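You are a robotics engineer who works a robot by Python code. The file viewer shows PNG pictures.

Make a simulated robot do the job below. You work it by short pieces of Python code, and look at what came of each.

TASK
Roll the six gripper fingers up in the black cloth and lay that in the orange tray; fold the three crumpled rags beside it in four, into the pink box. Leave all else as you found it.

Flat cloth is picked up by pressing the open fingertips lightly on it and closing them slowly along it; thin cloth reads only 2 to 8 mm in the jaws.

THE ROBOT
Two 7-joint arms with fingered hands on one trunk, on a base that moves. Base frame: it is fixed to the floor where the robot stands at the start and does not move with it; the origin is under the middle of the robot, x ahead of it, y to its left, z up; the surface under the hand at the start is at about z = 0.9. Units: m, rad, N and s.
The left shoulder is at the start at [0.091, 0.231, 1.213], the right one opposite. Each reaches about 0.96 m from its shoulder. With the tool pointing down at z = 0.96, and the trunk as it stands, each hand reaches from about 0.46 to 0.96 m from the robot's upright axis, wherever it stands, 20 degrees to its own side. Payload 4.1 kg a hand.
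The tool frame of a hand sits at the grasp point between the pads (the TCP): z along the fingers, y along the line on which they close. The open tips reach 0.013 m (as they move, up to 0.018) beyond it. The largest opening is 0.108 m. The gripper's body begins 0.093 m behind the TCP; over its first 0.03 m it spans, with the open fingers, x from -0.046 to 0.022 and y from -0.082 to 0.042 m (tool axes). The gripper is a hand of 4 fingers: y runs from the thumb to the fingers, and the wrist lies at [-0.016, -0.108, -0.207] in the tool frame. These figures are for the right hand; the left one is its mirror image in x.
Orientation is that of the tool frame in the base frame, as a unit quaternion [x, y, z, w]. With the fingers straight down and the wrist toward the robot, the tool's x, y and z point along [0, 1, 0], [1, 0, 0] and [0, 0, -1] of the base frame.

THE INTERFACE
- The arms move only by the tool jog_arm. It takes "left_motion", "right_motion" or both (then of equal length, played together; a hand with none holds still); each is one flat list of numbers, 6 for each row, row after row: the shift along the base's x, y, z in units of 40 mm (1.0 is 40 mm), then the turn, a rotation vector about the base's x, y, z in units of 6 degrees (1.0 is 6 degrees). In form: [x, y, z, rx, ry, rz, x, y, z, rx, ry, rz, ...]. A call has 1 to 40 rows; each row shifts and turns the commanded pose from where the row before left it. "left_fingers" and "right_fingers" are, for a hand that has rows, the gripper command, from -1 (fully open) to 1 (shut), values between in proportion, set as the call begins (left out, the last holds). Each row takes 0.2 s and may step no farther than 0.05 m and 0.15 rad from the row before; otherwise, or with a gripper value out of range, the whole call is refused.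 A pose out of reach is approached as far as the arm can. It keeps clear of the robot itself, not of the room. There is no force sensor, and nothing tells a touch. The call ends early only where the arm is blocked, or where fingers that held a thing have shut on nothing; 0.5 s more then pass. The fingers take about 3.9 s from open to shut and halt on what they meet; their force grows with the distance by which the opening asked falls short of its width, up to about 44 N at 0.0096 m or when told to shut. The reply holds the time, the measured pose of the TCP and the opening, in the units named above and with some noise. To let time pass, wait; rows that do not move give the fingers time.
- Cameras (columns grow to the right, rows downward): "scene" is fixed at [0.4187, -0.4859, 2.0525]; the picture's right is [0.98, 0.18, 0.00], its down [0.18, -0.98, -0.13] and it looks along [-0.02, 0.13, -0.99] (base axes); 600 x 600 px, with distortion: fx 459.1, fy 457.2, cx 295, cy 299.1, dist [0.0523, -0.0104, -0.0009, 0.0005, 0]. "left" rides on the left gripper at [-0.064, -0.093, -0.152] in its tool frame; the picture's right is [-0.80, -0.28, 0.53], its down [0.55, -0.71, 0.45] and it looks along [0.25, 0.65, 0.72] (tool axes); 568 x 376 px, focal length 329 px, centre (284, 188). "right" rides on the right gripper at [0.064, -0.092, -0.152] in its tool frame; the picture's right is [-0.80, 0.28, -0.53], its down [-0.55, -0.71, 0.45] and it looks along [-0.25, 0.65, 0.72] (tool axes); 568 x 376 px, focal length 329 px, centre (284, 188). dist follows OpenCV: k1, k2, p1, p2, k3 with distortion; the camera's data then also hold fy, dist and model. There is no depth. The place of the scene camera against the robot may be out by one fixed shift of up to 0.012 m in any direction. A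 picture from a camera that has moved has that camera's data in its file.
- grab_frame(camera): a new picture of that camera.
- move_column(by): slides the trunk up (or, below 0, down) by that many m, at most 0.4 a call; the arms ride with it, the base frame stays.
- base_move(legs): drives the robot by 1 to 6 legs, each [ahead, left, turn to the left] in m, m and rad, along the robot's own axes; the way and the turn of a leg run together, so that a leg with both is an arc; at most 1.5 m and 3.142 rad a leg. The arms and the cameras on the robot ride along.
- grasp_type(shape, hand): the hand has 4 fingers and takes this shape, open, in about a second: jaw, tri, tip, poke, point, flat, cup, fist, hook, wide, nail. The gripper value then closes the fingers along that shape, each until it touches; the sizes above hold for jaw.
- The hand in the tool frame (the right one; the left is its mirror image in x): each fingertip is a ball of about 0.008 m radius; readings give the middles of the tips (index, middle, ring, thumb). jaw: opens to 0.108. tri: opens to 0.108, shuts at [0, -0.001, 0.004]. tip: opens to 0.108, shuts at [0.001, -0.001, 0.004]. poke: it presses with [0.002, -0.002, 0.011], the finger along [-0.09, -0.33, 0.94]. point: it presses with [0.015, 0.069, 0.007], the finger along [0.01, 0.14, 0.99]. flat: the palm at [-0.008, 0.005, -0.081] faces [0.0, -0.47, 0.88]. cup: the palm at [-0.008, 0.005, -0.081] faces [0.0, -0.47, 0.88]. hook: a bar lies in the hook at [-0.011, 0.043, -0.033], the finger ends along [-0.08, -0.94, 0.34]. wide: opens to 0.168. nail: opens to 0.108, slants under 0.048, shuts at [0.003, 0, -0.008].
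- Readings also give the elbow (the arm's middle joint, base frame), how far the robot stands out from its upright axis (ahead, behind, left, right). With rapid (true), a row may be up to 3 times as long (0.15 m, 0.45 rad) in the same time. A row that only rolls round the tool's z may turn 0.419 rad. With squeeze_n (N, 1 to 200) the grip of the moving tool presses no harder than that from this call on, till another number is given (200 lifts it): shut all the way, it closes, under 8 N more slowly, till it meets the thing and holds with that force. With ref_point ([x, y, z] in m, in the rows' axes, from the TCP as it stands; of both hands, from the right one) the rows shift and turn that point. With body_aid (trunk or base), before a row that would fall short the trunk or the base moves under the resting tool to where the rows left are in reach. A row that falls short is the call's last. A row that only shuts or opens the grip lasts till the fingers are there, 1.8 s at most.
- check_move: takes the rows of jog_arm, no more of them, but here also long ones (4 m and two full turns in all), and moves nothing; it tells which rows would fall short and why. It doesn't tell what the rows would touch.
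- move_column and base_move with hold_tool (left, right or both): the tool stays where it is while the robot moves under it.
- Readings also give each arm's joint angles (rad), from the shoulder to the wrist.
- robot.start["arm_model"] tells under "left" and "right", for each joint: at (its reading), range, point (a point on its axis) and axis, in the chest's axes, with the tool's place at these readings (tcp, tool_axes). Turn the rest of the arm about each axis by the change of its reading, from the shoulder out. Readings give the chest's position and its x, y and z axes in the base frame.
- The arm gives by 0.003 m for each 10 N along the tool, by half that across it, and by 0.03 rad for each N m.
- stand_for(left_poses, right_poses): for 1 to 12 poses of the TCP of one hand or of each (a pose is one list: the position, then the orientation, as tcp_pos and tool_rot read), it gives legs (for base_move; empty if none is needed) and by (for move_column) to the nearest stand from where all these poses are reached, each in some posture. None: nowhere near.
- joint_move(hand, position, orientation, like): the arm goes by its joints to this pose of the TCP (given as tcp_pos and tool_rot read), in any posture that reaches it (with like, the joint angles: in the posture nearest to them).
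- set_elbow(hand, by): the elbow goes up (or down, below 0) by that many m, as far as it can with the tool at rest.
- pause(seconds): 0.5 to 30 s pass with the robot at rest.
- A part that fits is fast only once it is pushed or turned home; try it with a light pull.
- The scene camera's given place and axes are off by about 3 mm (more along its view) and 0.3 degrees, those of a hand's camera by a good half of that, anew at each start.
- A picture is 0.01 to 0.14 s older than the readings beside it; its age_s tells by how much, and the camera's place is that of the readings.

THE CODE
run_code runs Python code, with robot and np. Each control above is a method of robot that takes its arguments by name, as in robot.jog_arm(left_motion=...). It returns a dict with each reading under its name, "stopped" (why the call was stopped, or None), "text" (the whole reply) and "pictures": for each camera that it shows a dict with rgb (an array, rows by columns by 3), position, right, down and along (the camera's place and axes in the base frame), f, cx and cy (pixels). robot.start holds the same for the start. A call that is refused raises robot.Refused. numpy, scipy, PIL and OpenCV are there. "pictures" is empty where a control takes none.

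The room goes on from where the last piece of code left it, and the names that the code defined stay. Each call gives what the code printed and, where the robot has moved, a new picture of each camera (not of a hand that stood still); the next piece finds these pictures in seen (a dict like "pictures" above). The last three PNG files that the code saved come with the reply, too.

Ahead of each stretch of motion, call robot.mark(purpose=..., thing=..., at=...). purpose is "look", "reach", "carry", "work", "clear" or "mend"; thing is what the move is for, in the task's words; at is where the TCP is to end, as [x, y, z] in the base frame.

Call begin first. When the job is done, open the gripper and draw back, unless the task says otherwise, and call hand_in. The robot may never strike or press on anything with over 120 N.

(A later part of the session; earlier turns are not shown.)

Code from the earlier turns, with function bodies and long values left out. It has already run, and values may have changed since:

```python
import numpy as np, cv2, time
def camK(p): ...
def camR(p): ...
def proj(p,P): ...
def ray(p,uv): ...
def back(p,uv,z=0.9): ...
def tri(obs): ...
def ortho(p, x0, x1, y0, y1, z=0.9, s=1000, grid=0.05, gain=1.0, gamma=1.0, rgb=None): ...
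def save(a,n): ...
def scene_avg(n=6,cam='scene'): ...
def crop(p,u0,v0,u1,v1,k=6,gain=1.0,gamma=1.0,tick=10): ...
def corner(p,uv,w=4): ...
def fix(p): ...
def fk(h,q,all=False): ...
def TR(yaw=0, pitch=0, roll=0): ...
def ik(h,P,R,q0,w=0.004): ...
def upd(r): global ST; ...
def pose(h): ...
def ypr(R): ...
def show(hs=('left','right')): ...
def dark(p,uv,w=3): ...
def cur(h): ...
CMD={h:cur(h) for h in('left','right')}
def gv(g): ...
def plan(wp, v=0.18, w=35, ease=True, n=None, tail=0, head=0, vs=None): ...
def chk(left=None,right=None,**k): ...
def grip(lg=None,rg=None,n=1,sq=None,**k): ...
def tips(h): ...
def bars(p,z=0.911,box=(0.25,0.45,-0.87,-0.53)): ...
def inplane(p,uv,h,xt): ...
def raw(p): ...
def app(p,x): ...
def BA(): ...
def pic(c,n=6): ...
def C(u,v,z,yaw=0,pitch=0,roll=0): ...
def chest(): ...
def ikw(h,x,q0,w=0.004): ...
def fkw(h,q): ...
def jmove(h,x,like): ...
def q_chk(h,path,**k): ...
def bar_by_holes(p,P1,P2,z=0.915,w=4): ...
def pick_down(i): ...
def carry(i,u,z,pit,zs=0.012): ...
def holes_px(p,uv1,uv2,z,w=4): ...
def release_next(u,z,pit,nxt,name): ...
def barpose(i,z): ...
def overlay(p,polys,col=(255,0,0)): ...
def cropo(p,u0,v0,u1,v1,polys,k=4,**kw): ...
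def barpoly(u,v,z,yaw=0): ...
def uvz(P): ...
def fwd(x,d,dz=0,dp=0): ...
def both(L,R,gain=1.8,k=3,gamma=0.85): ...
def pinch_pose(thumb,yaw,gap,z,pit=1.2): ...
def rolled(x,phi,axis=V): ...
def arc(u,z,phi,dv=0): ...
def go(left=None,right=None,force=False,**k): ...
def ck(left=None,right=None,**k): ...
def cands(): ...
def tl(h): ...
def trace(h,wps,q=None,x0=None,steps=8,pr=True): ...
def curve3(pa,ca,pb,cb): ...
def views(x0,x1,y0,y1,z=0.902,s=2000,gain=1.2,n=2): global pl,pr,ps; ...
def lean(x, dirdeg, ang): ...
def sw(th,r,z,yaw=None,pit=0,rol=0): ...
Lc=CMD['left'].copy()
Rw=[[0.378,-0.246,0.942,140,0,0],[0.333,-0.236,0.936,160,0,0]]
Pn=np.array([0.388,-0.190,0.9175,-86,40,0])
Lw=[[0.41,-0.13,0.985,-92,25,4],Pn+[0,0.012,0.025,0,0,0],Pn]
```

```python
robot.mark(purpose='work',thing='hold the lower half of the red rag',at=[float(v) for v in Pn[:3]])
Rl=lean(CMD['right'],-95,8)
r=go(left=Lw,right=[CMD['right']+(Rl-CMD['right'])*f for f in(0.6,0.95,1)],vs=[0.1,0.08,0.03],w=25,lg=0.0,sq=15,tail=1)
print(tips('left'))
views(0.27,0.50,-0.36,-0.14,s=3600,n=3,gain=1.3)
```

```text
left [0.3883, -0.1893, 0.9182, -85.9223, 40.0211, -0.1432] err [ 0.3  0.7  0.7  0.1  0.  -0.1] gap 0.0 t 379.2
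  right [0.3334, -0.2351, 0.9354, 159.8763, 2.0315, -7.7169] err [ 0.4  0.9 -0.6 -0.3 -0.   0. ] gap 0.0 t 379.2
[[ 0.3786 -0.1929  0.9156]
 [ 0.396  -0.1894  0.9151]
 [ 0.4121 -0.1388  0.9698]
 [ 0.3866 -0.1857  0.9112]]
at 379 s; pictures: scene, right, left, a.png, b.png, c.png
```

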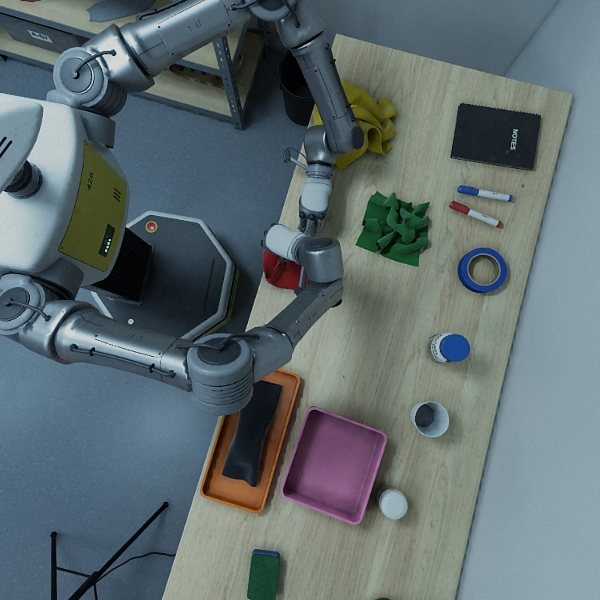

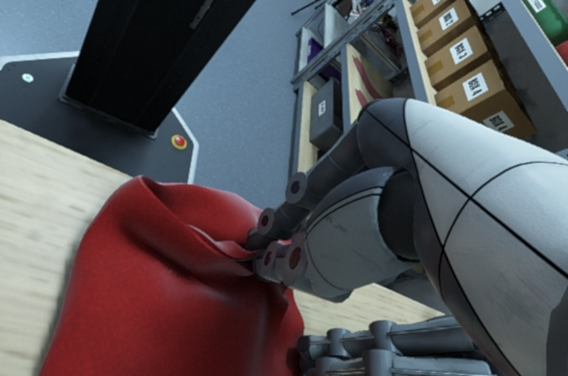

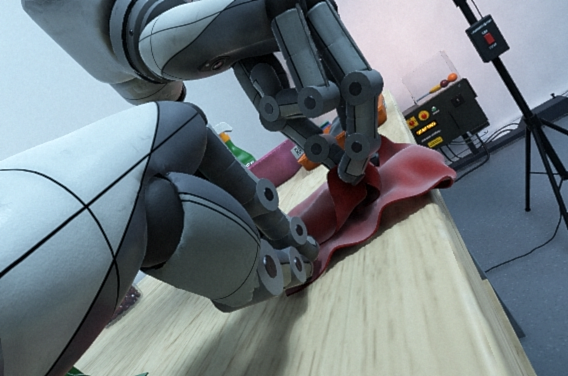

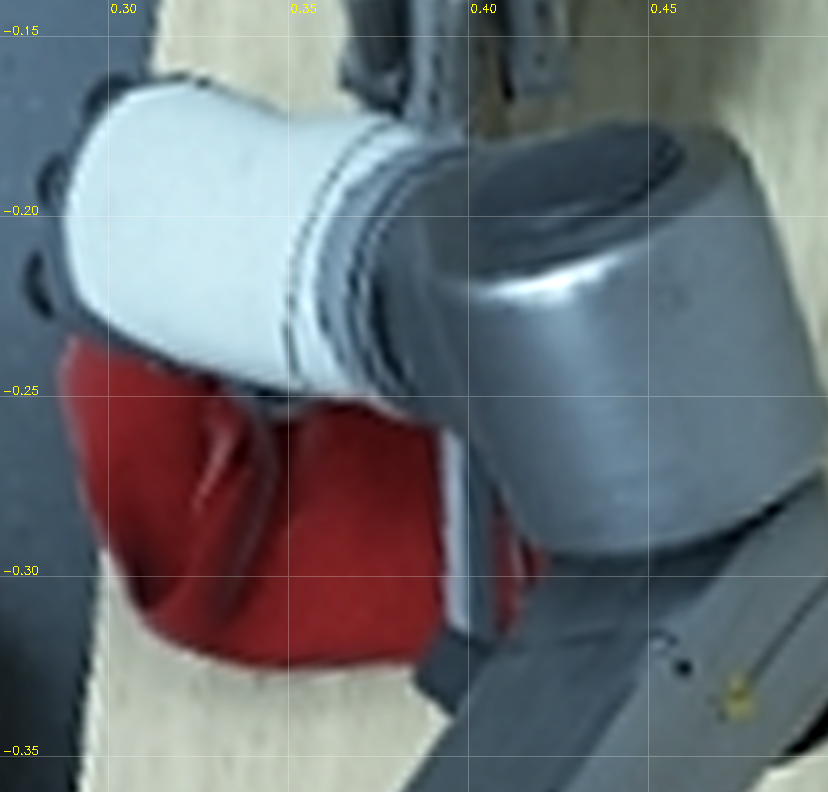

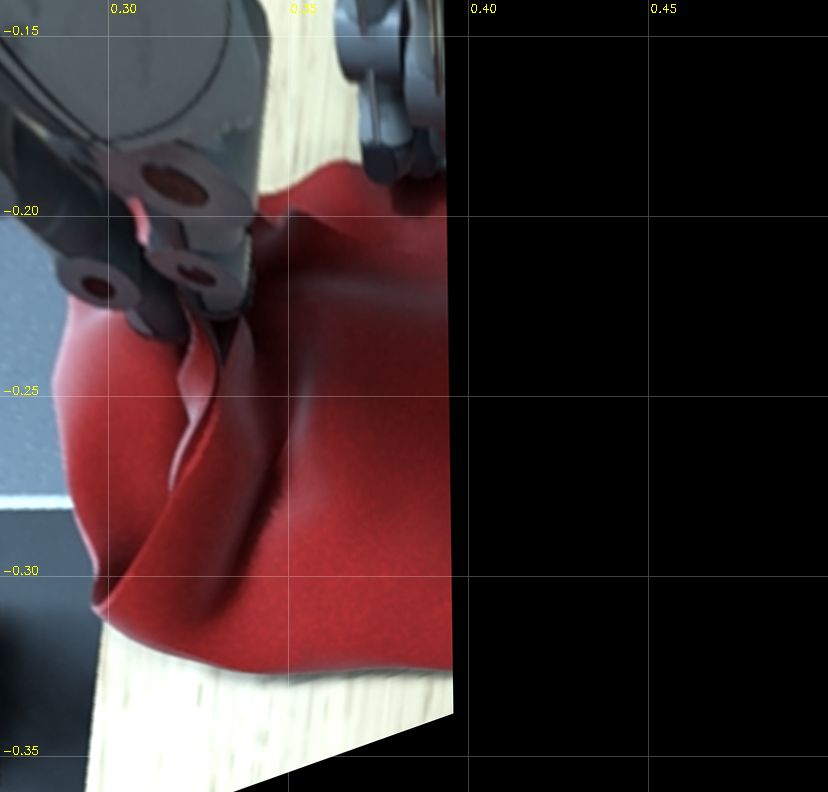

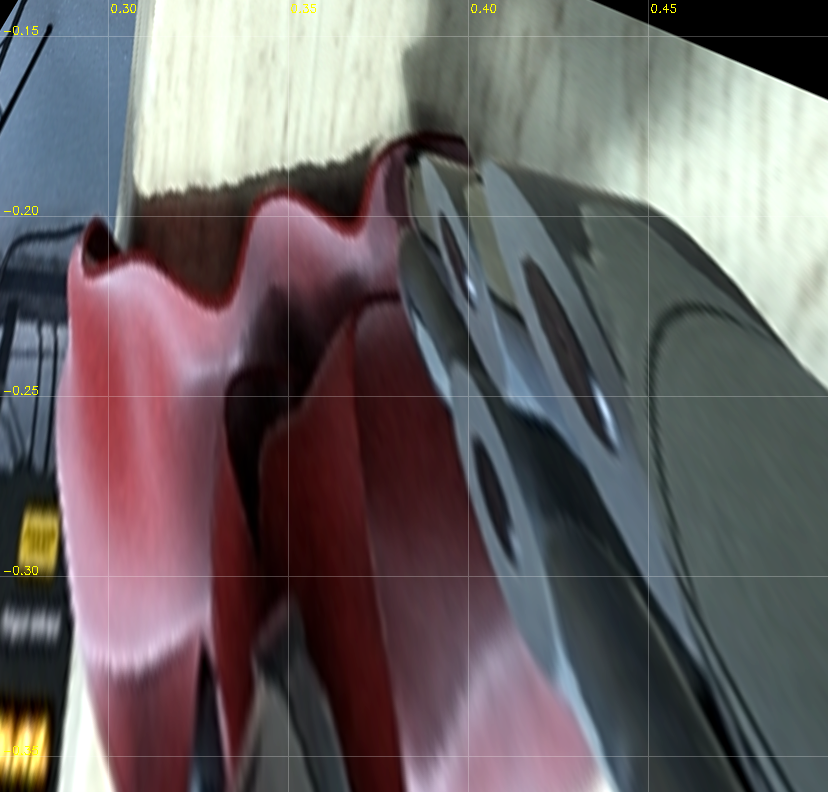

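```python
pl=pic('left',8)
save(crop(pl,270,120,470,310,k=5,gain=2.2,gamma=0.7),'a.png')
print(pl['position'])
```

```text
[ 0.311  -0.0245  0.9745]
at 382 s; pictures: a.png
```

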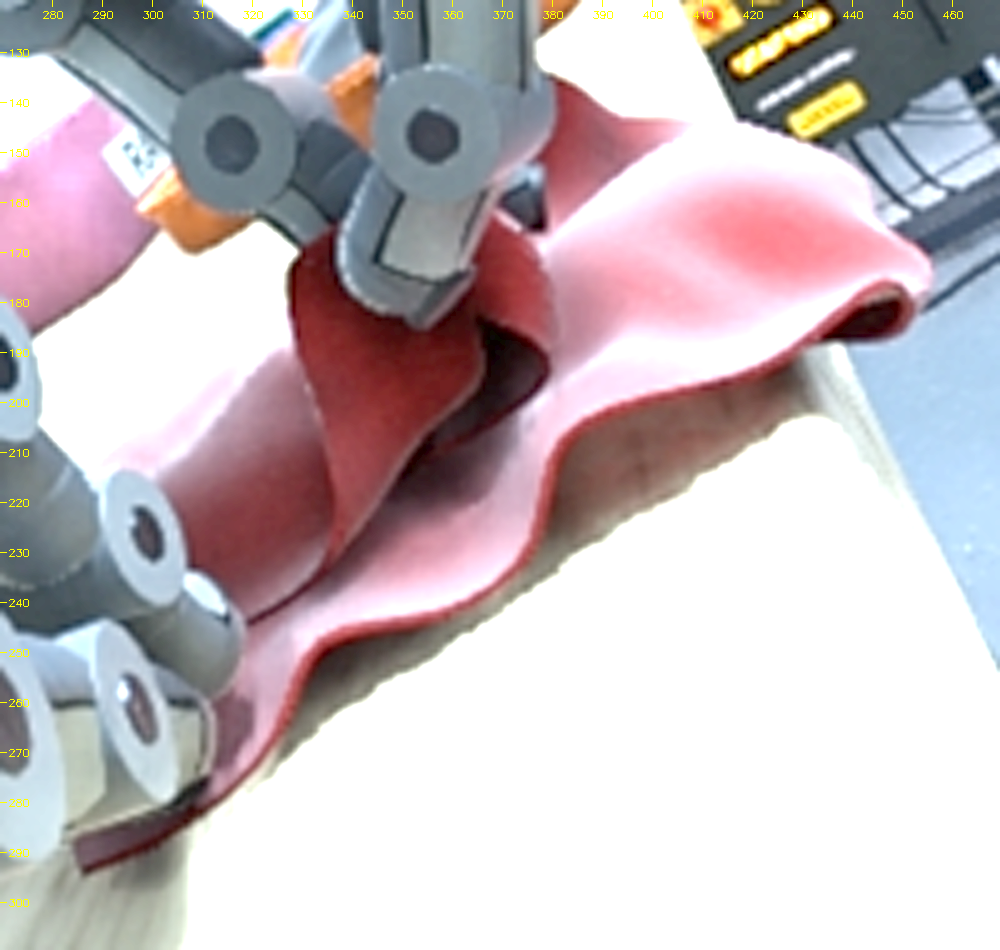

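```python
robot.mark(purpose='work',thing='square up the second fold of the red rag',at=[0.301,-0.216,0.936])
Rc=CMD['right'].copy()
r=go(right=[Rc+[-0.016,0.010,0.008,3,0,0],Rc+[-0.032,0.020,0.002,6,0,0]],v=0.03,w=15,tail=1)
views(0.26,0.49,-0.36,-0.14,s=3600,n=3,gain=1.3)
save(crop(pl,270,120,500,310,k=4,gain=2.0,gamma=0.75),'c.png')
```

```text
right [0.3012, -0.2148, 0.938, 166.2899, 2.0602, -7.5977] err [ 0.2  1.2 -0.   0.2 -0.   0.1] gap 0.0 t 384.4
at 385 s; pictures: scene, right, a.png, b.png, c.png
```

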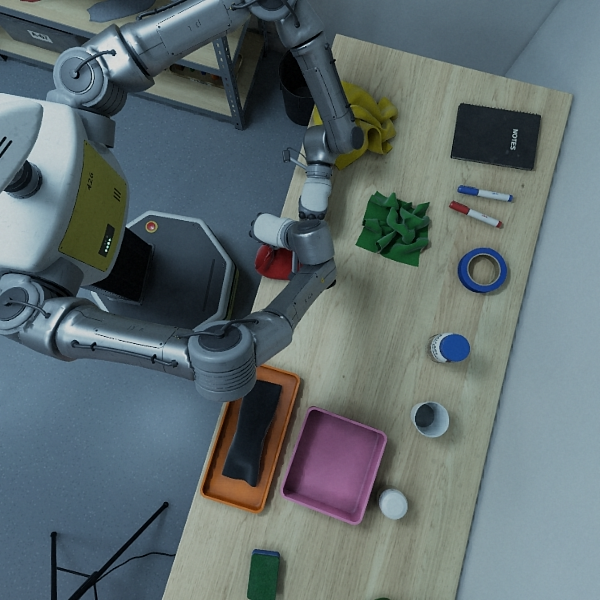

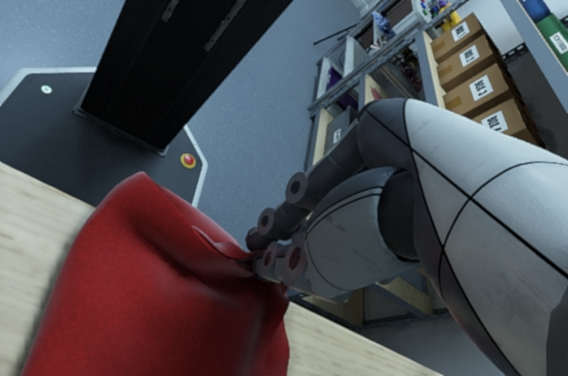

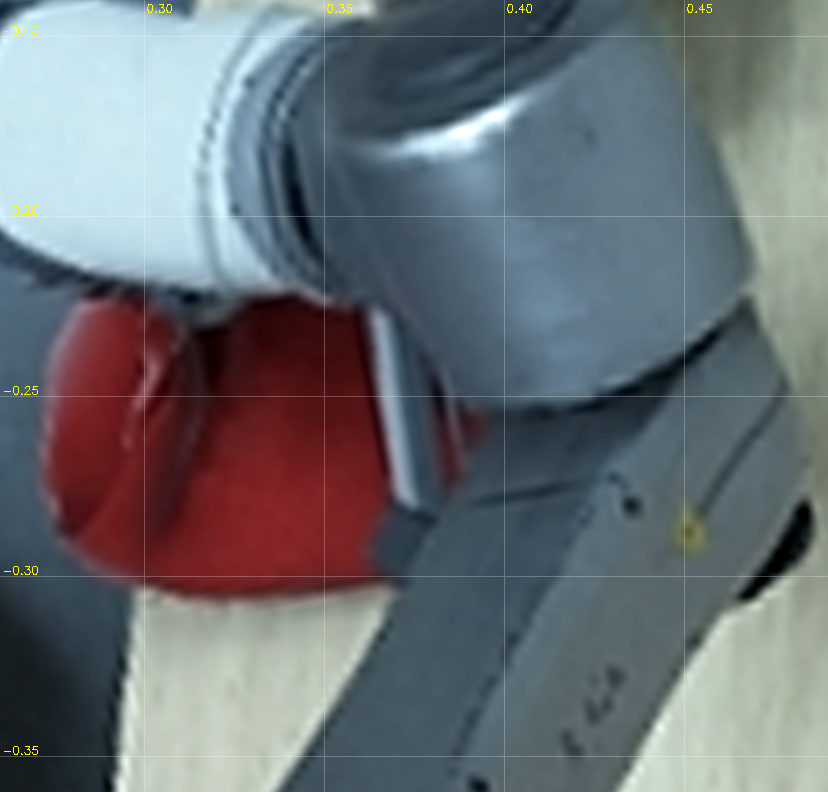

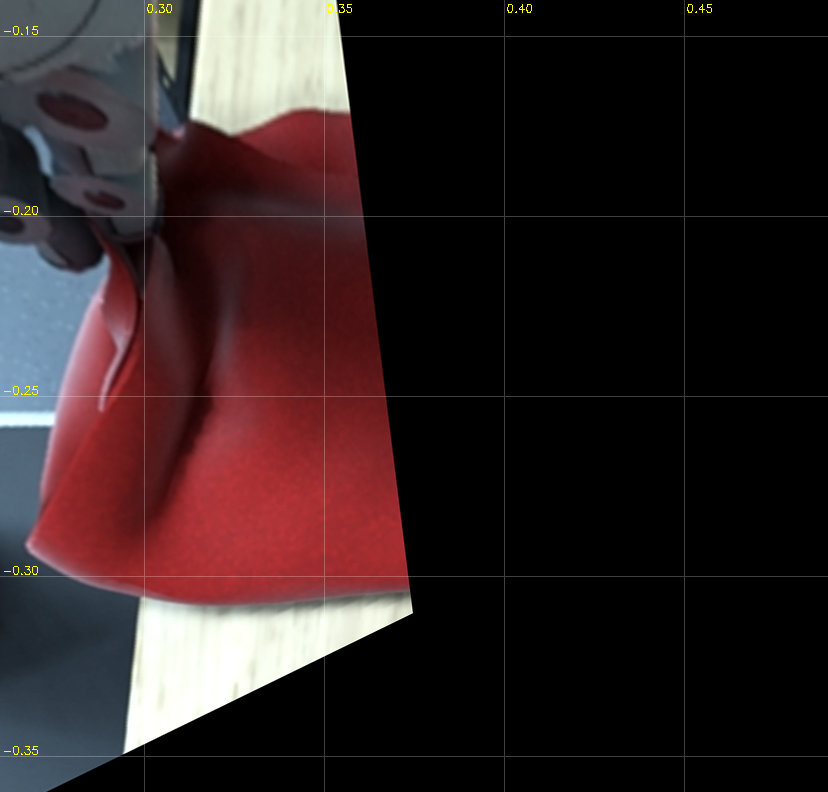

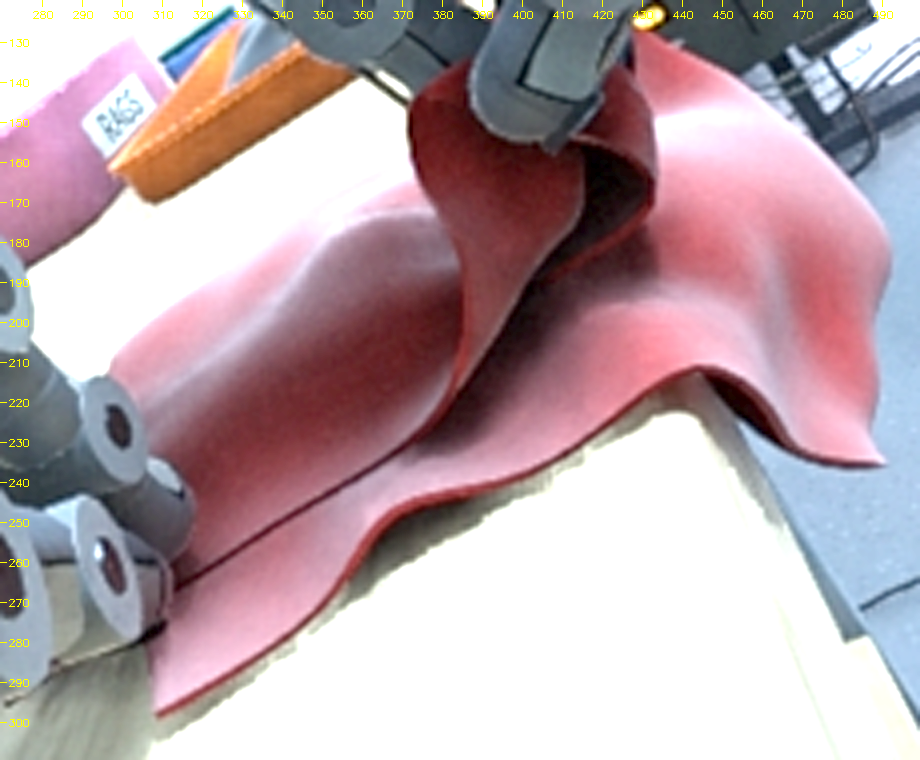

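```python
pl=pic('left',5); pr=pic('right',5)
print(back(pl,[(308,298),(340,276),(365,248),(312,266),(345,247),(378,228)],0.903).round(4))
print(back(pr,[(288,335),(284,320),(289,370)],0.904).round(4))
P2=np.array([0.357,-0.183,0.921,-88,46,0])
def tipw(x,y=-0.014,z=0.004): return np.array(x[:3])+TR(*x[3:])@np.array([0,y,z])
print(tipw(P2))
print(ck(left=[CMD['left']+[0,0.006,0.012,0,0,0],P2+[0,0.003,0.014,0,0,0],P2],v=0.04))
save(crop(pr,200,230,330,376,k=6,gain=2,gamma=0.7),'a.png')
```

```text
[[ 0.3803 -0.1627  0.903 ]
 [ 0.3618 -0.1674  0.903 ]
 [ 0.347  -0.1818  0.903 ]
 [ 0.3818 -0.1946  0.903 ]
 [ 0.3592 -0.1954  0.903 ]
 [ 0.3379 -0.1962  0.903 ]]
[[ 0.3349 -0.1738  0.904 ]
 [ 0.3266 -0.1781  0.904 ]
 [ 0.3544 -0.1711  0.904 ]]
[ 0.3568 -0.1762  0.9082]
(9, 'every row is in reach')
at 387 s; pictures: scene, a.png
```

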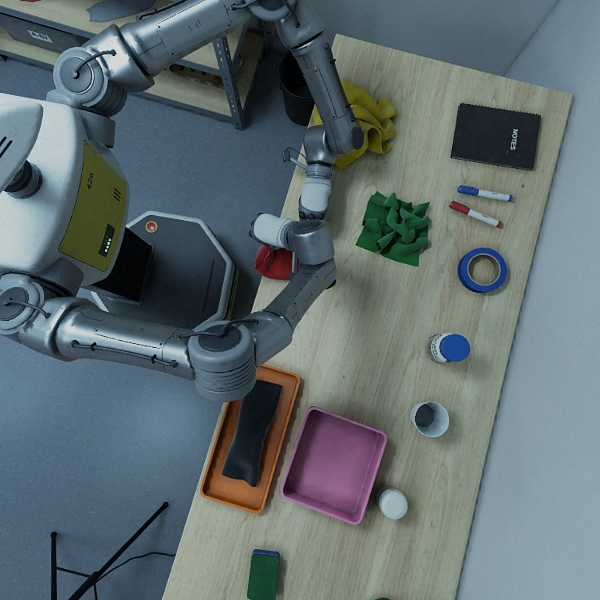

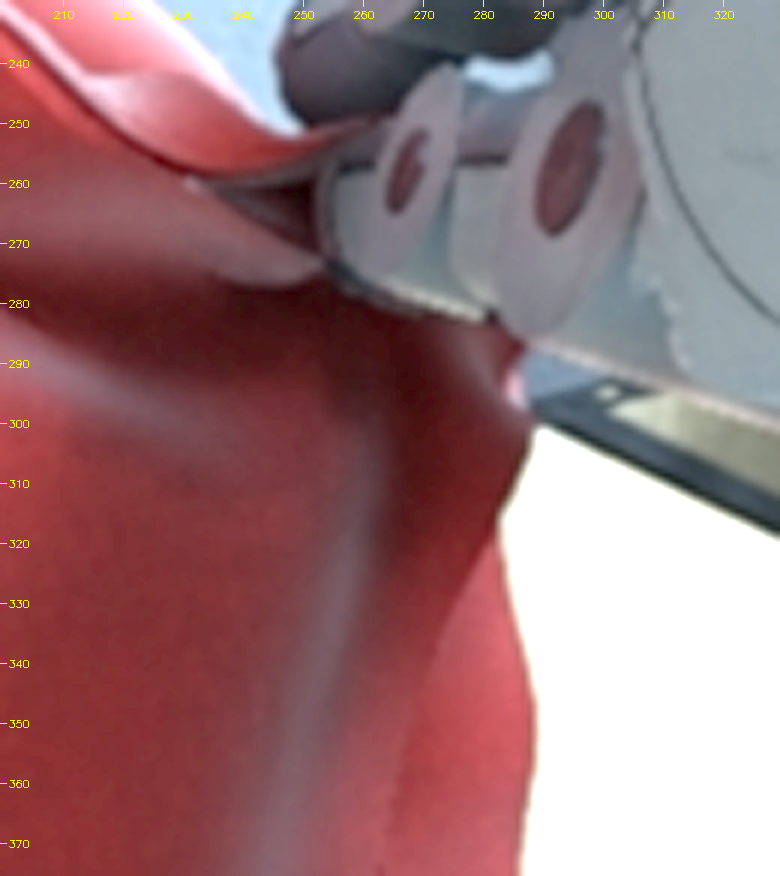

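```python
P2=np.array([0.368,-0.181,0.9206,-88,46,0])
robot.mark(purpose='mend',thing='draw the lower half of the red rag square and off the table edge',at=[0.435,-0.195,0.9206])
Rl=lean(CMD['right'],-95,6)
r=go(left=[CMD['left']+[0,0.008,0.012,0,2,0],P2+[0,0.003,0.014,0,0,0],P2],right=[CMD['right']+(Rl-CMD['right'])*f for f in(0.5,0.95,1)],vs=[0.04,0.04,0.025],w=15,lg=0.012,tail=1)
print(tips('left'))
pl=pic('left',2); save(crop(pl,240,120,520,330,k=3,gain=2.0,gamma=0.75),'a.png')
```

```text
left [0.3676, -0.1805, 0.9215, -87.9328, 46.0525, 0.1178] err [-0.4  0.5  0.9  0.1  0.1  0.1] gap 0.0116 t 389.4
  right [0.3012, -0.2155, 0.9382, 166.4243, 2.7734, -13.5757] err [ 0.2  0.5  0.2  0.  -0.2  0.1] gap 0.0 t 389.4
[[ 0.3585 -0.1928  0.9286]
 [ 0.378  -0.1931  0.9285]
 [ 0.3921 -0.1311  0.9576]
 [ 0.3675 -0.1728  0.9098]]
at 389 s; pictures: scene, right, left, a.png
```

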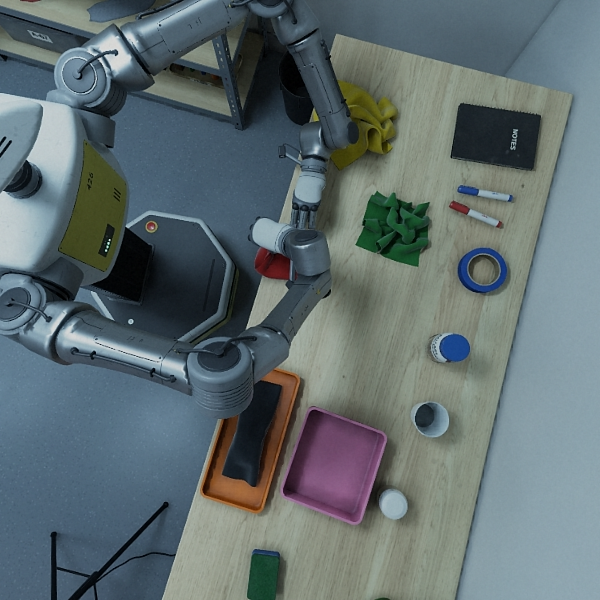

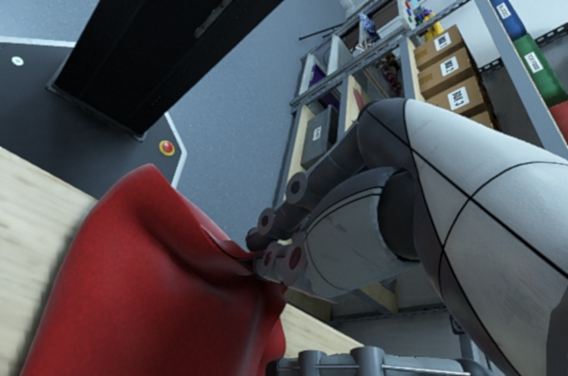

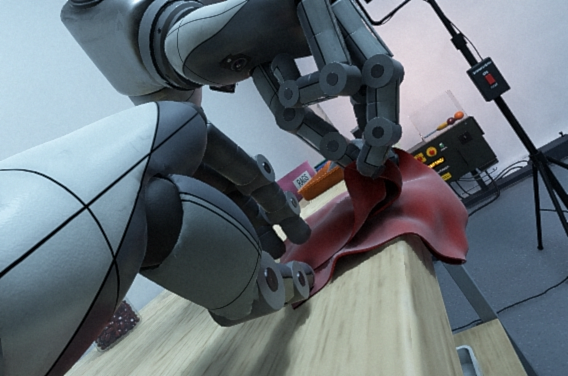

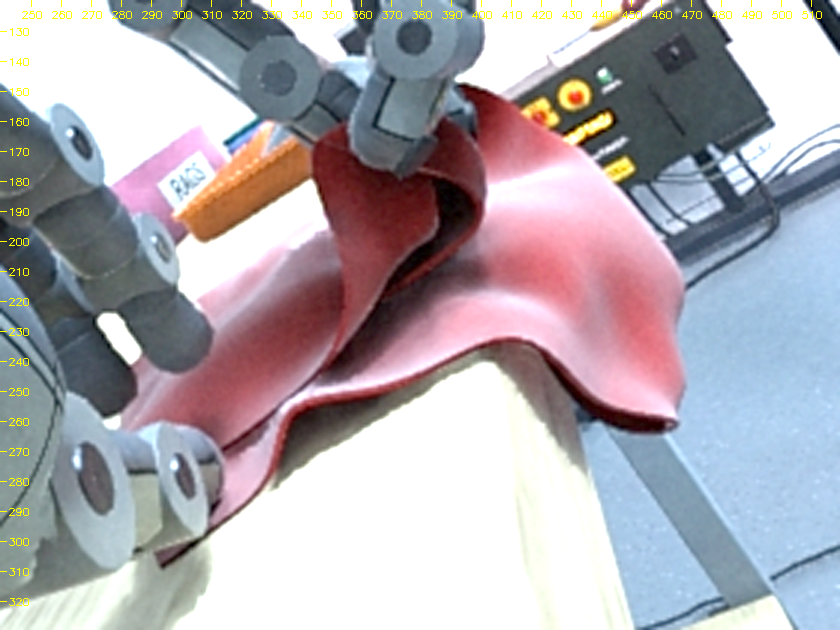

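```python
Rc=CMD['right'].copy()
r=go(left=[P2+[0.028,-0.008,-0.0005,0,0,0],P2+[0.068,-0.014,-0.0005,0,0,0]],right=[Rc+[0.008,0,0.002,0,0,0],Rc+[0.04,0,0.0,0,0,0]],v=0.035,tail=1)
print(tips('left'))
views(0.28,0.51,-0.36,-0.14,s=3600,n=3,gain=1.3)
save(crop(pl,240,120,520,330,k=3,gain=2.0,gamma=0.75),'c.png')
```

```text
left [0.4348, -0.1949, 0.9224, -88.0191, 46.1568, 0.0278] err [-1.2  0.1  2.3 -0.   0.2  0. ] gap 0.0127 t 392.3
  right [0.341, -0.2152, 0.9375, 166.4243, 2.7734, -13.5757] err [ 0.   0.8 -0.5  0.  -0.2  0.1] gap 0.0 t 392.3
[[ 0.4257 -0.2072  0.9295]
 [ 0.4451 -0.2076  0.9295]
 [ 0.4595 -0.1455  0.9583]
 [ 0.4353 -0.1873  0.9104]]
at 392 s; pictures: scene, right, left, a.png, b.png, c.png
```

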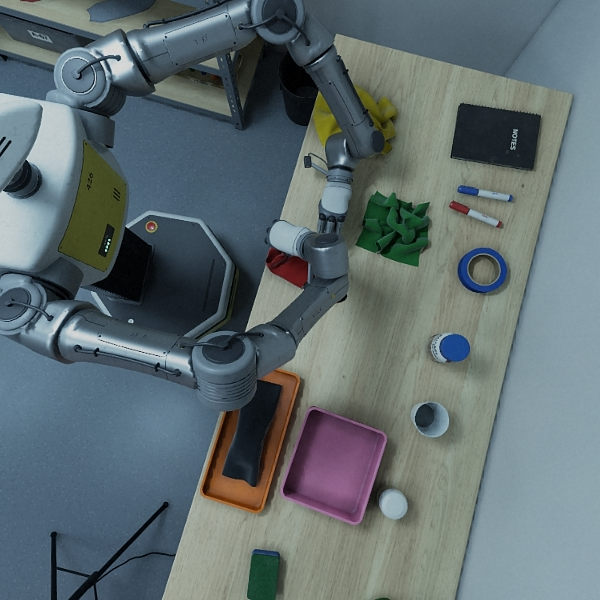

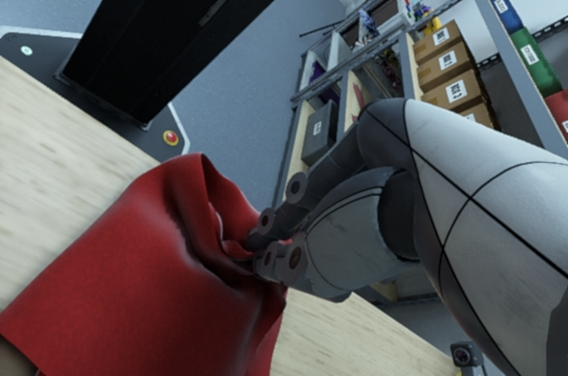

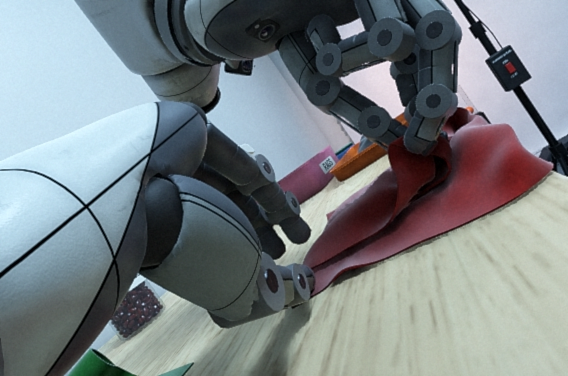

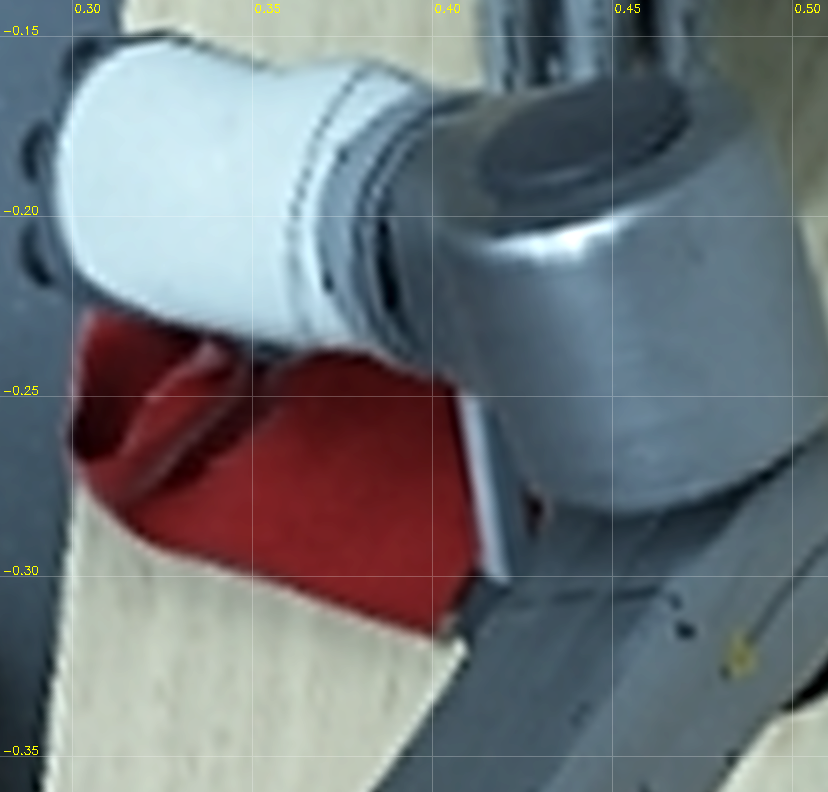

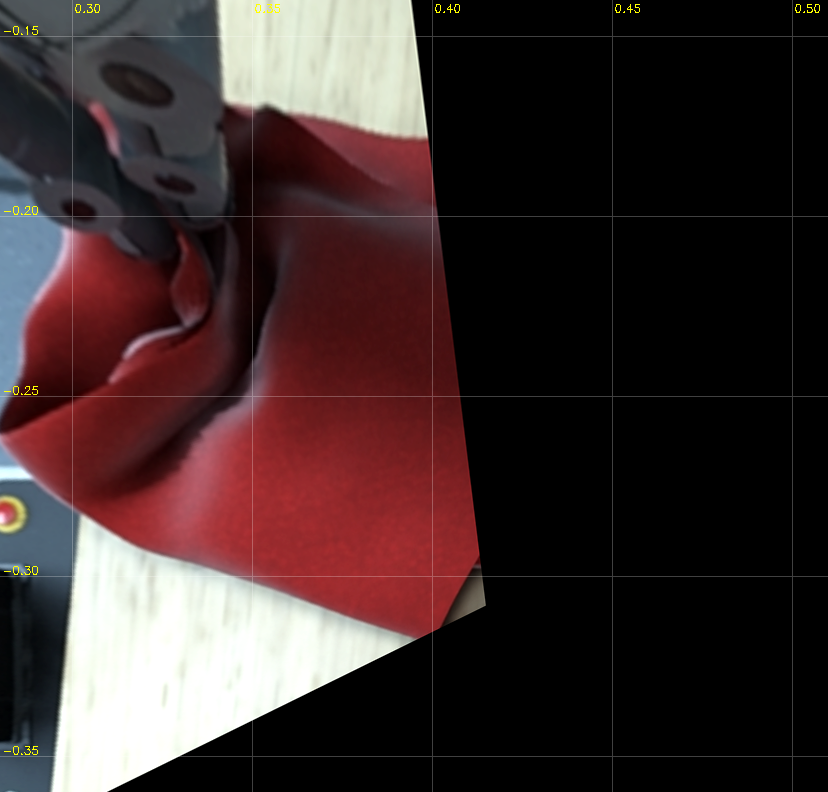

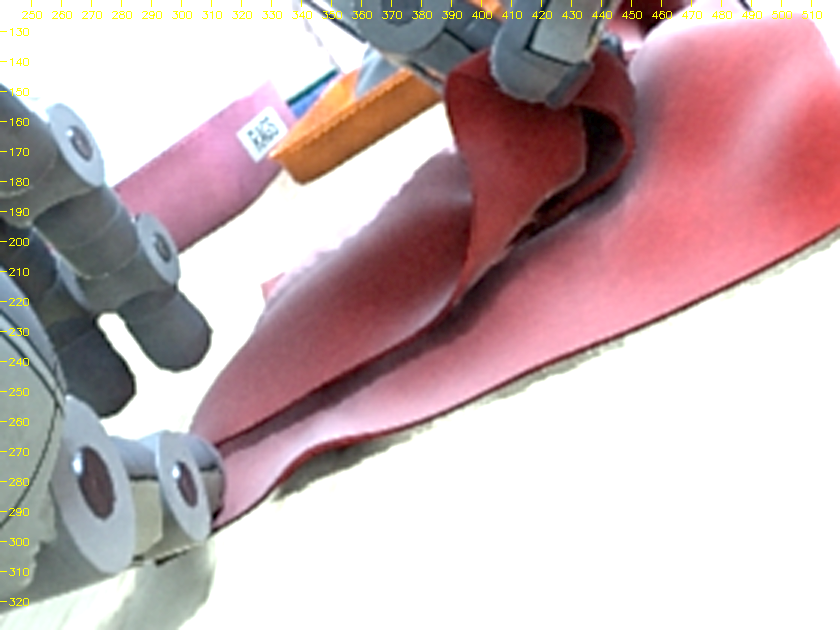

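```python
robot.mark(purpose='clear',thing='let go of the folded red rag',at=[0.36,-0.36,1.0])
Rc=CMD['right'].copy()
r=go(right=[fwd(Rc,0.012,dz=-0.004)],rg=0.026,n=5,ease=False)
Rc=CMD['right'].copy()
Lw=[CMD['left']+[0,0.012,0.03,0,-4,0],[0.42,-0.12,1.0,-92,18,3]]
Rw=[Rc+[-0.003,0,0.04,0,0,0],[0.335,-0.33,1.01,115,12,0]]
print(ck(left=Lw,right=Rw,vs=[0.06,0.1],w=28))
r=go(left=Lw,right=Rw,vs=[0.06,0.1],w=28,lg=0.036,rg=0.045)
views(0.27,0.51,-0.37,-0.13,s=3500,n=3,gain=1.3)
```

```text
right [0.3288, -0.212, 0.934, 166.495, 2.7672, -13.5881] err [-0.5  1.2  0.   0.1 -0.2  0.1] gap 0.0284 t 393.7
(15, 'every row is in reach')
  left [0.42, -0.1198, 1.0011, -92.1277, 18.2476, 3.1276] err [ 0.   0.2  1.1 -0.1  0.2  0.1] gap 0.0378 t 397.2
  right [0.3356, -0.3298, 1.01, 115.1027, 11.9516, -0.1921] err [ 0.6  0.2  0.   0.1 -0.  -0.2] gap 0.0451 t 397.2
at 397 s; pictures: scene, right, left, a.png, b.png, c.png
```

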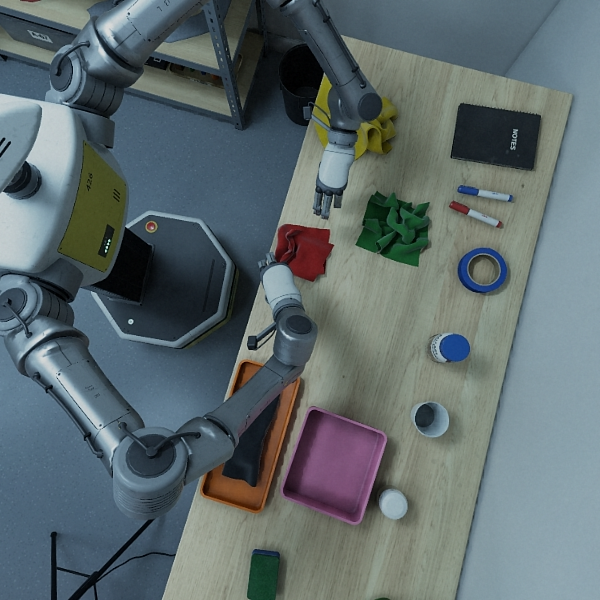

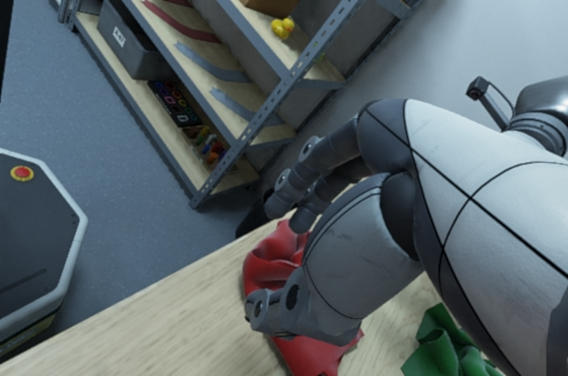

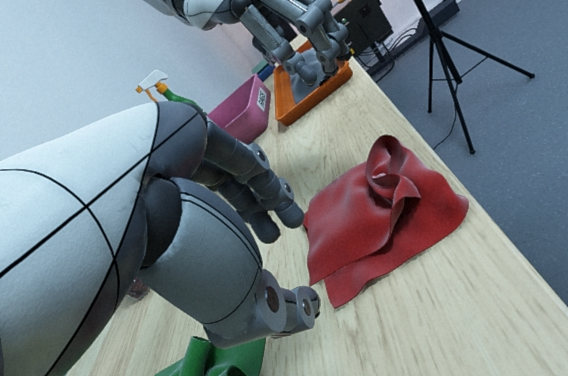

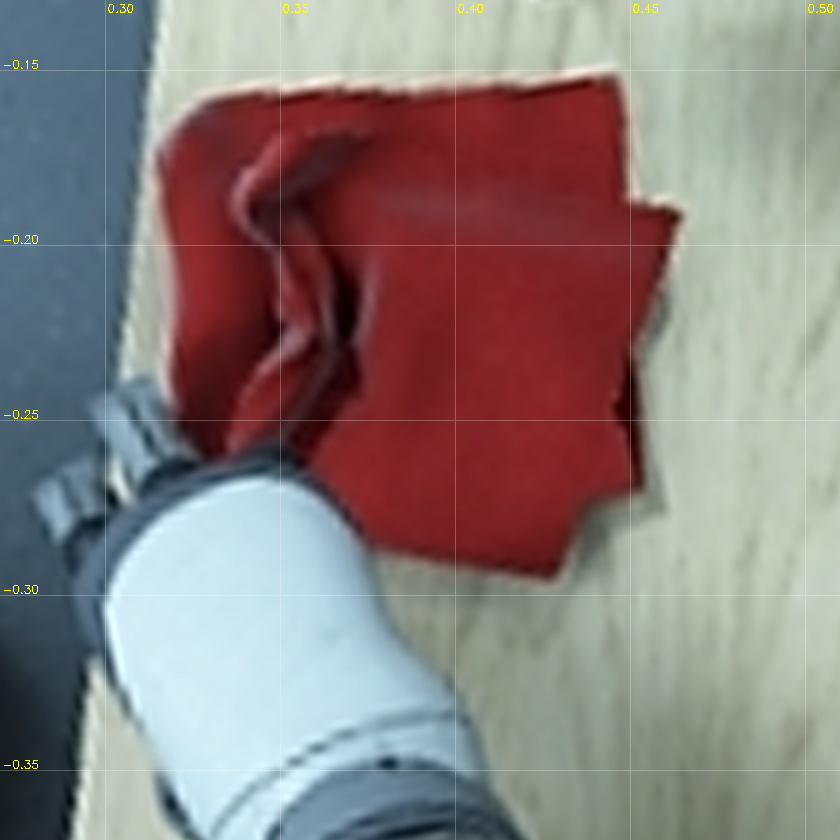

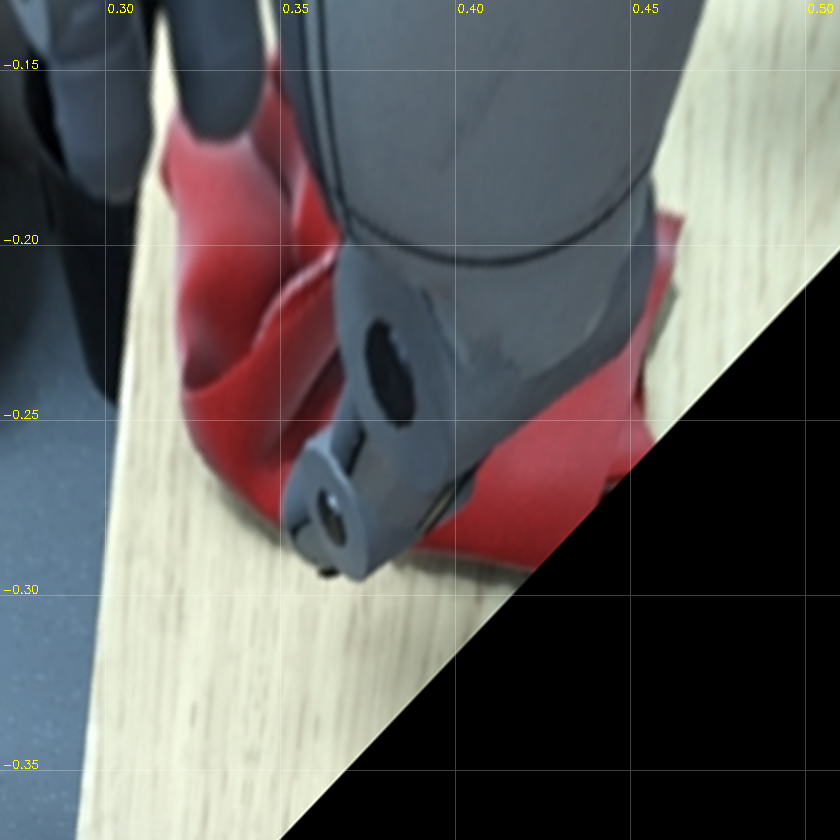

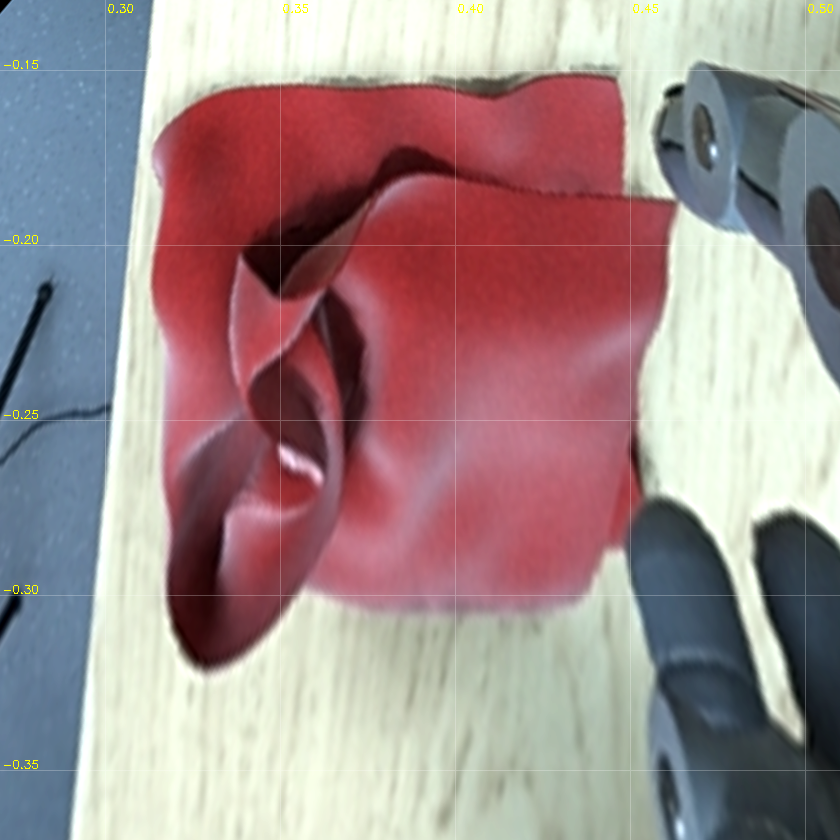

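```python
ps=pic('scene',8)
save(ortho(ps,0.48,0.73,-0.24,0.02,z=0.902,s=3600,grid=0.02,gain=1.9),'a.png')
show()
for yl,pit,rol in[(-85,0,0),(-75,0,0),(-60,0,0),(-45,0,0)]:
    Lw=[[0.48,-0.08,1.0,(yl-92)/2,10,3],[0.545,-0.06,0.98,yl,pit,rol],[0.545,-0.06,0.913,yl,pit,rol]]
    print(yl,ck(left=Lw,v=0.1,w=25)); trace('left',Lw)
for yr in(75,45,20):
    Rw=[[0.43,-0.27,1.03,(115+yr)/2,6,0],[0.53,-0.18,0.98,yr,0,0],[0.53,-0.155,0.913,yr,1,0]]
    print(yr,ck(right=Rw,v=0.1,w=28))
```

```text
left [0.42, -0.1198, 1.0011] [-92.1  18.2   3.1] gap 0.0378 q [2.059, 0.979, -2.386, 1.649, -2.719, -0.796, -2.025] elb [0.207, 0.133, 1.406]
right [0.3356, -0.3298, 1.01] [115.1  12.   -0.2] gap 0.0451 q [1.876, 0.997, -2.189, 1.859, -0.047, 0.766, 1.204] elb [0.233, -0.697, 1.356]
t 397.2 stopped None base [-0.1626, -0.277, 0.013] chest [-0.1581, -0.2773, 1.1893]
-85 (12, 'every row is in reach')
left [0.48, -0.08, 1.0, -88.5, 10.0, 3.0] q [2.06, 0.86, -2.48, 1.43, -2.76, -0.87, -1.91] e 0.0001 maxstep 0.04 elb [0.23 0.1  1.4 ]
left [0.545, -0.06, 0.98, -85.0, 0.0, 0.0] q [1.98, 0.66, -2.55, 1.1, -2.83, -1.0, -1.72] e 0.0001 maxstep 0.05 elb [0.27 0.04 1.37]
left [0.545, -0.06, 0.913, -85.0, 0.0, 0.0] q [1.87, 0.62, -2.54, 1.06, -2.8, -0.94, -1.79] e 0.0001 maxstep 0.02 elb [0.29 0.04 1.32]
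-75 (12, 'every row is in reach')
left [0.48, -0.08, 1.0, -83.5, 10.0, 3.0] q [2.08, 0.88, -2.49, 1.48, -2.74, -0.79, -1.87] e 0.0001 maxstep 0.03 elb [0.22 0.1  1.41]
left [0.545, -0.06, 0.98, -75.0, 0.0, 0.0] q [2.02, 0.7, -2.55, 1.2, -2.83, -0.84, -1.6] e 0.0001 maxstep 0.04 elb [0.26 0.05 1.38]
left [0.545, -0.06, 0.913, -75.0, 0.0, 0.0] q [1.9, 0.65, -2.55, 1.16, -2.77, -0.79, -1.69] e 0.0001 maxstep 0.02 elb [0.28 0.04 1.34]
-60 (12, 'every row is in reach')
left [0.48, -0.08, 1.0, -76.0, 10.0, 3.0] q [2.11, 0.9, -2.5, 1.55, -2.69, -0.66, -1.83] e 0.0001 maxstep 0.03 elb [0.22 0.11 1.42]
left [0.545, -0.06, 0.98, -60.0, 0.0, 0.0] q [2.07, 0.74, -2.55, 1.35, -2.84, -0.59, -1.39] e 0.0012 maxstep 0.07 elb [0.25 0.06 1.4 ]
left [0.545, -0.06, 0.913, -60.0, 0.0, 0.0] q [1.95, 0.69, -2.55, 1.3, -2.75, -0.55, -1.52] e 0.0001 maxstep 0.02 elb [0.27 0.05 1.36]
-45 (15, 'every row is in reach')
left [0.48, -0.08, 1.0, -68.5, 10.0, 3.0] q [2.14, 0.91, -2.52, 1.61, -2.64, -0.53, -1.79] e 0.0001 maxstep 0.04 elb [0.21 0.11 1.43]
left [0.545, -0.06, 0.98, -45.0, 0.0, 0.0] q [2.1, 0.76, -2.55, 1.48, -2.84, -0.35, -1.2] e 0.0121 maxstep 0.11 elb [0.24 0.06 1.41]
left [0.545, -0.06, 0.913, -45.0, 0.0, 0.0] q [1.99, 0.7, -2.55, 1.43, -2.77, -0.3, -1.29] e 0.0001 maxstep 0.03 elb [0.26 0.05 1.37]
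75 (18, 'every row is in reach')
45 (19, 'every row is in reach')
20 (22, 'every row is in reach')
at 397 s; pictures: scene, a.png
```

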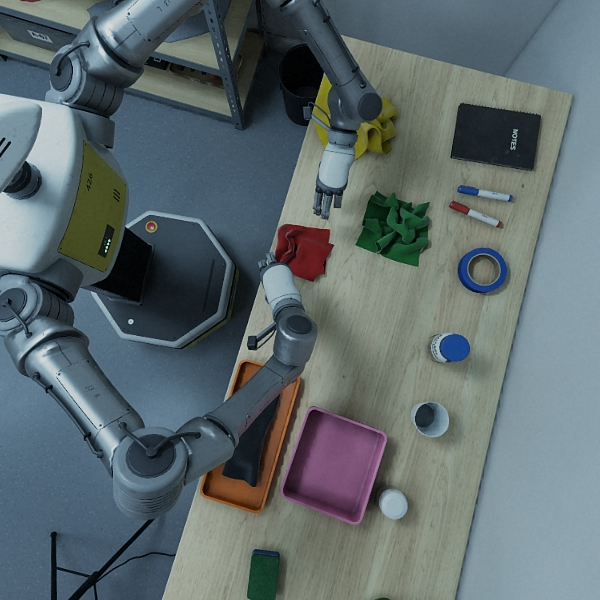

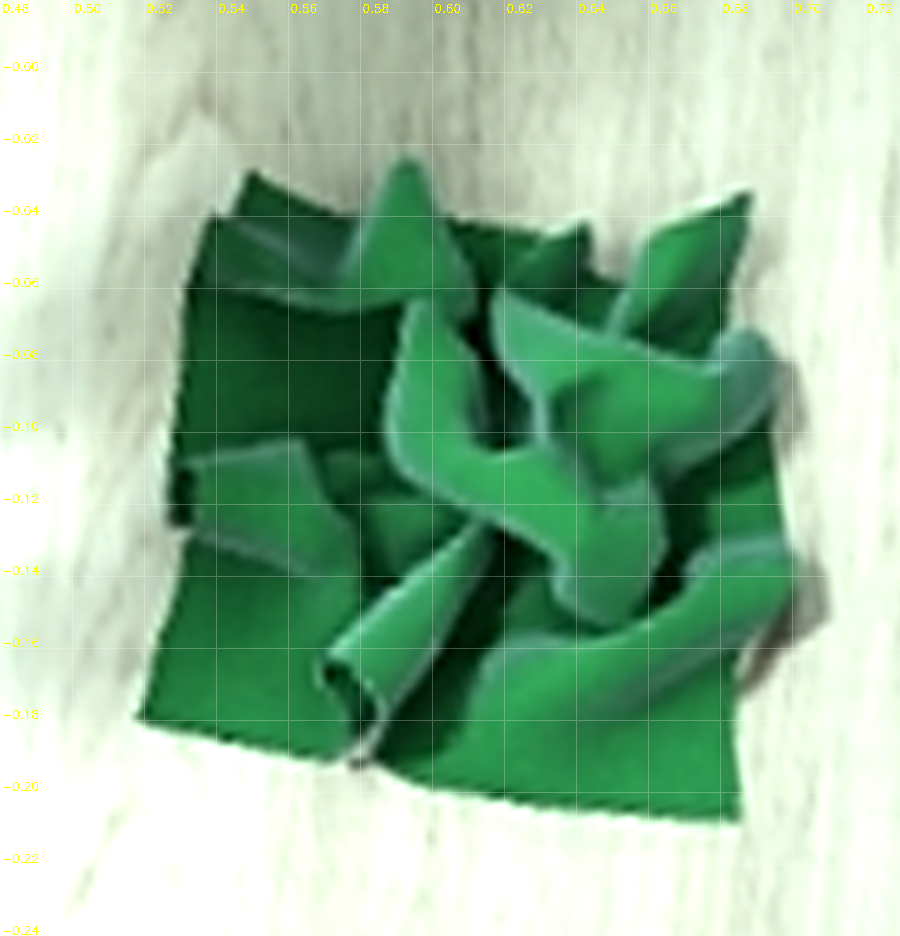

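```python
def thumb_pose(xy,z,yaw,pit,gap,rol=0):
    x=np.array([0,0,0,yaw,pit,rol],float); off=TR(yaw,pit,rol)@np.array([0,-(gap/2+0.008),0.0037])
    x[:3]=np.array([xy[0],xy[1],z])-off; return x
LG=thumb_pose((0.557,-0.037),0.908,-87,25,0.012); RG=thumb_pose((0.531,-0.172),0.908,65,25,0.012)
print(LG,RG)
Lw=[[0.49,-0.07,1.0,-90,22,2],LG+[0,0.012,0.05,0,0,0]]
Rw=[[0.44,-0.28,1.02,90,18,0],RG+[0,-0.012,0.05,0,0,0]]
print(ck(left=Lw,right=Rw,v=0.12,w=28))
robot.mark(purpose='reach',thing='near corners of the green rag',at=[float(v) for v in LG[:3]])
r=go(left=Lw,right=Rw,v=0.12,w=28,lg=0.012,rg=0.012)
show()
views(0.48,0.66,-0.22,0.01,s=4000,n=3,gain=1.6)
```

```text
[  0.5576  -0.0481   0.9173 -87.      25.       0.    ] [ 0.5357 -0.1619  0.9173 65.     25.      0.    ]
(13, 'every row is in reach')
  left [0.5575, -0.0362, 0.9683, -87.201, 25.0719, 0.082] err [-0.1 -0.1  1.  -0.2  0.1  0.1] gap 0.0095 t 400.4
  right [0.5355, -0.1733, 0.9675, 64.7776, 24.831, 0.1127] err [-0.2  0.6  0.2 -0.2 -0.2  0.1] gap 0.0127 t 400.4
left [0.5575, -0.0362, 0.9683] [-87.2  25.1   0.1] gap 0.0095 q [1.674, 0.827, -2.218, 0.84, -2.751, -1.293, -1.895] elb [0.267, 0.118, 1.278]
right [0.5355, -0.1733, 0.9675] [64.8 24.8  0.1] gap 0.0127 q [1.489, 0.689, -1.74, 1.58, 0.316, -0.042, 1.312] elb [0.297, -0.627, 1.208]
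t 400.4 stopped None base [-0.1626, -0.277, 0.013] chest [-0.1576, -0.2767, 1.1884]
at 400 s; pictures: scene, right, left, a.png, b.png, c.png
```

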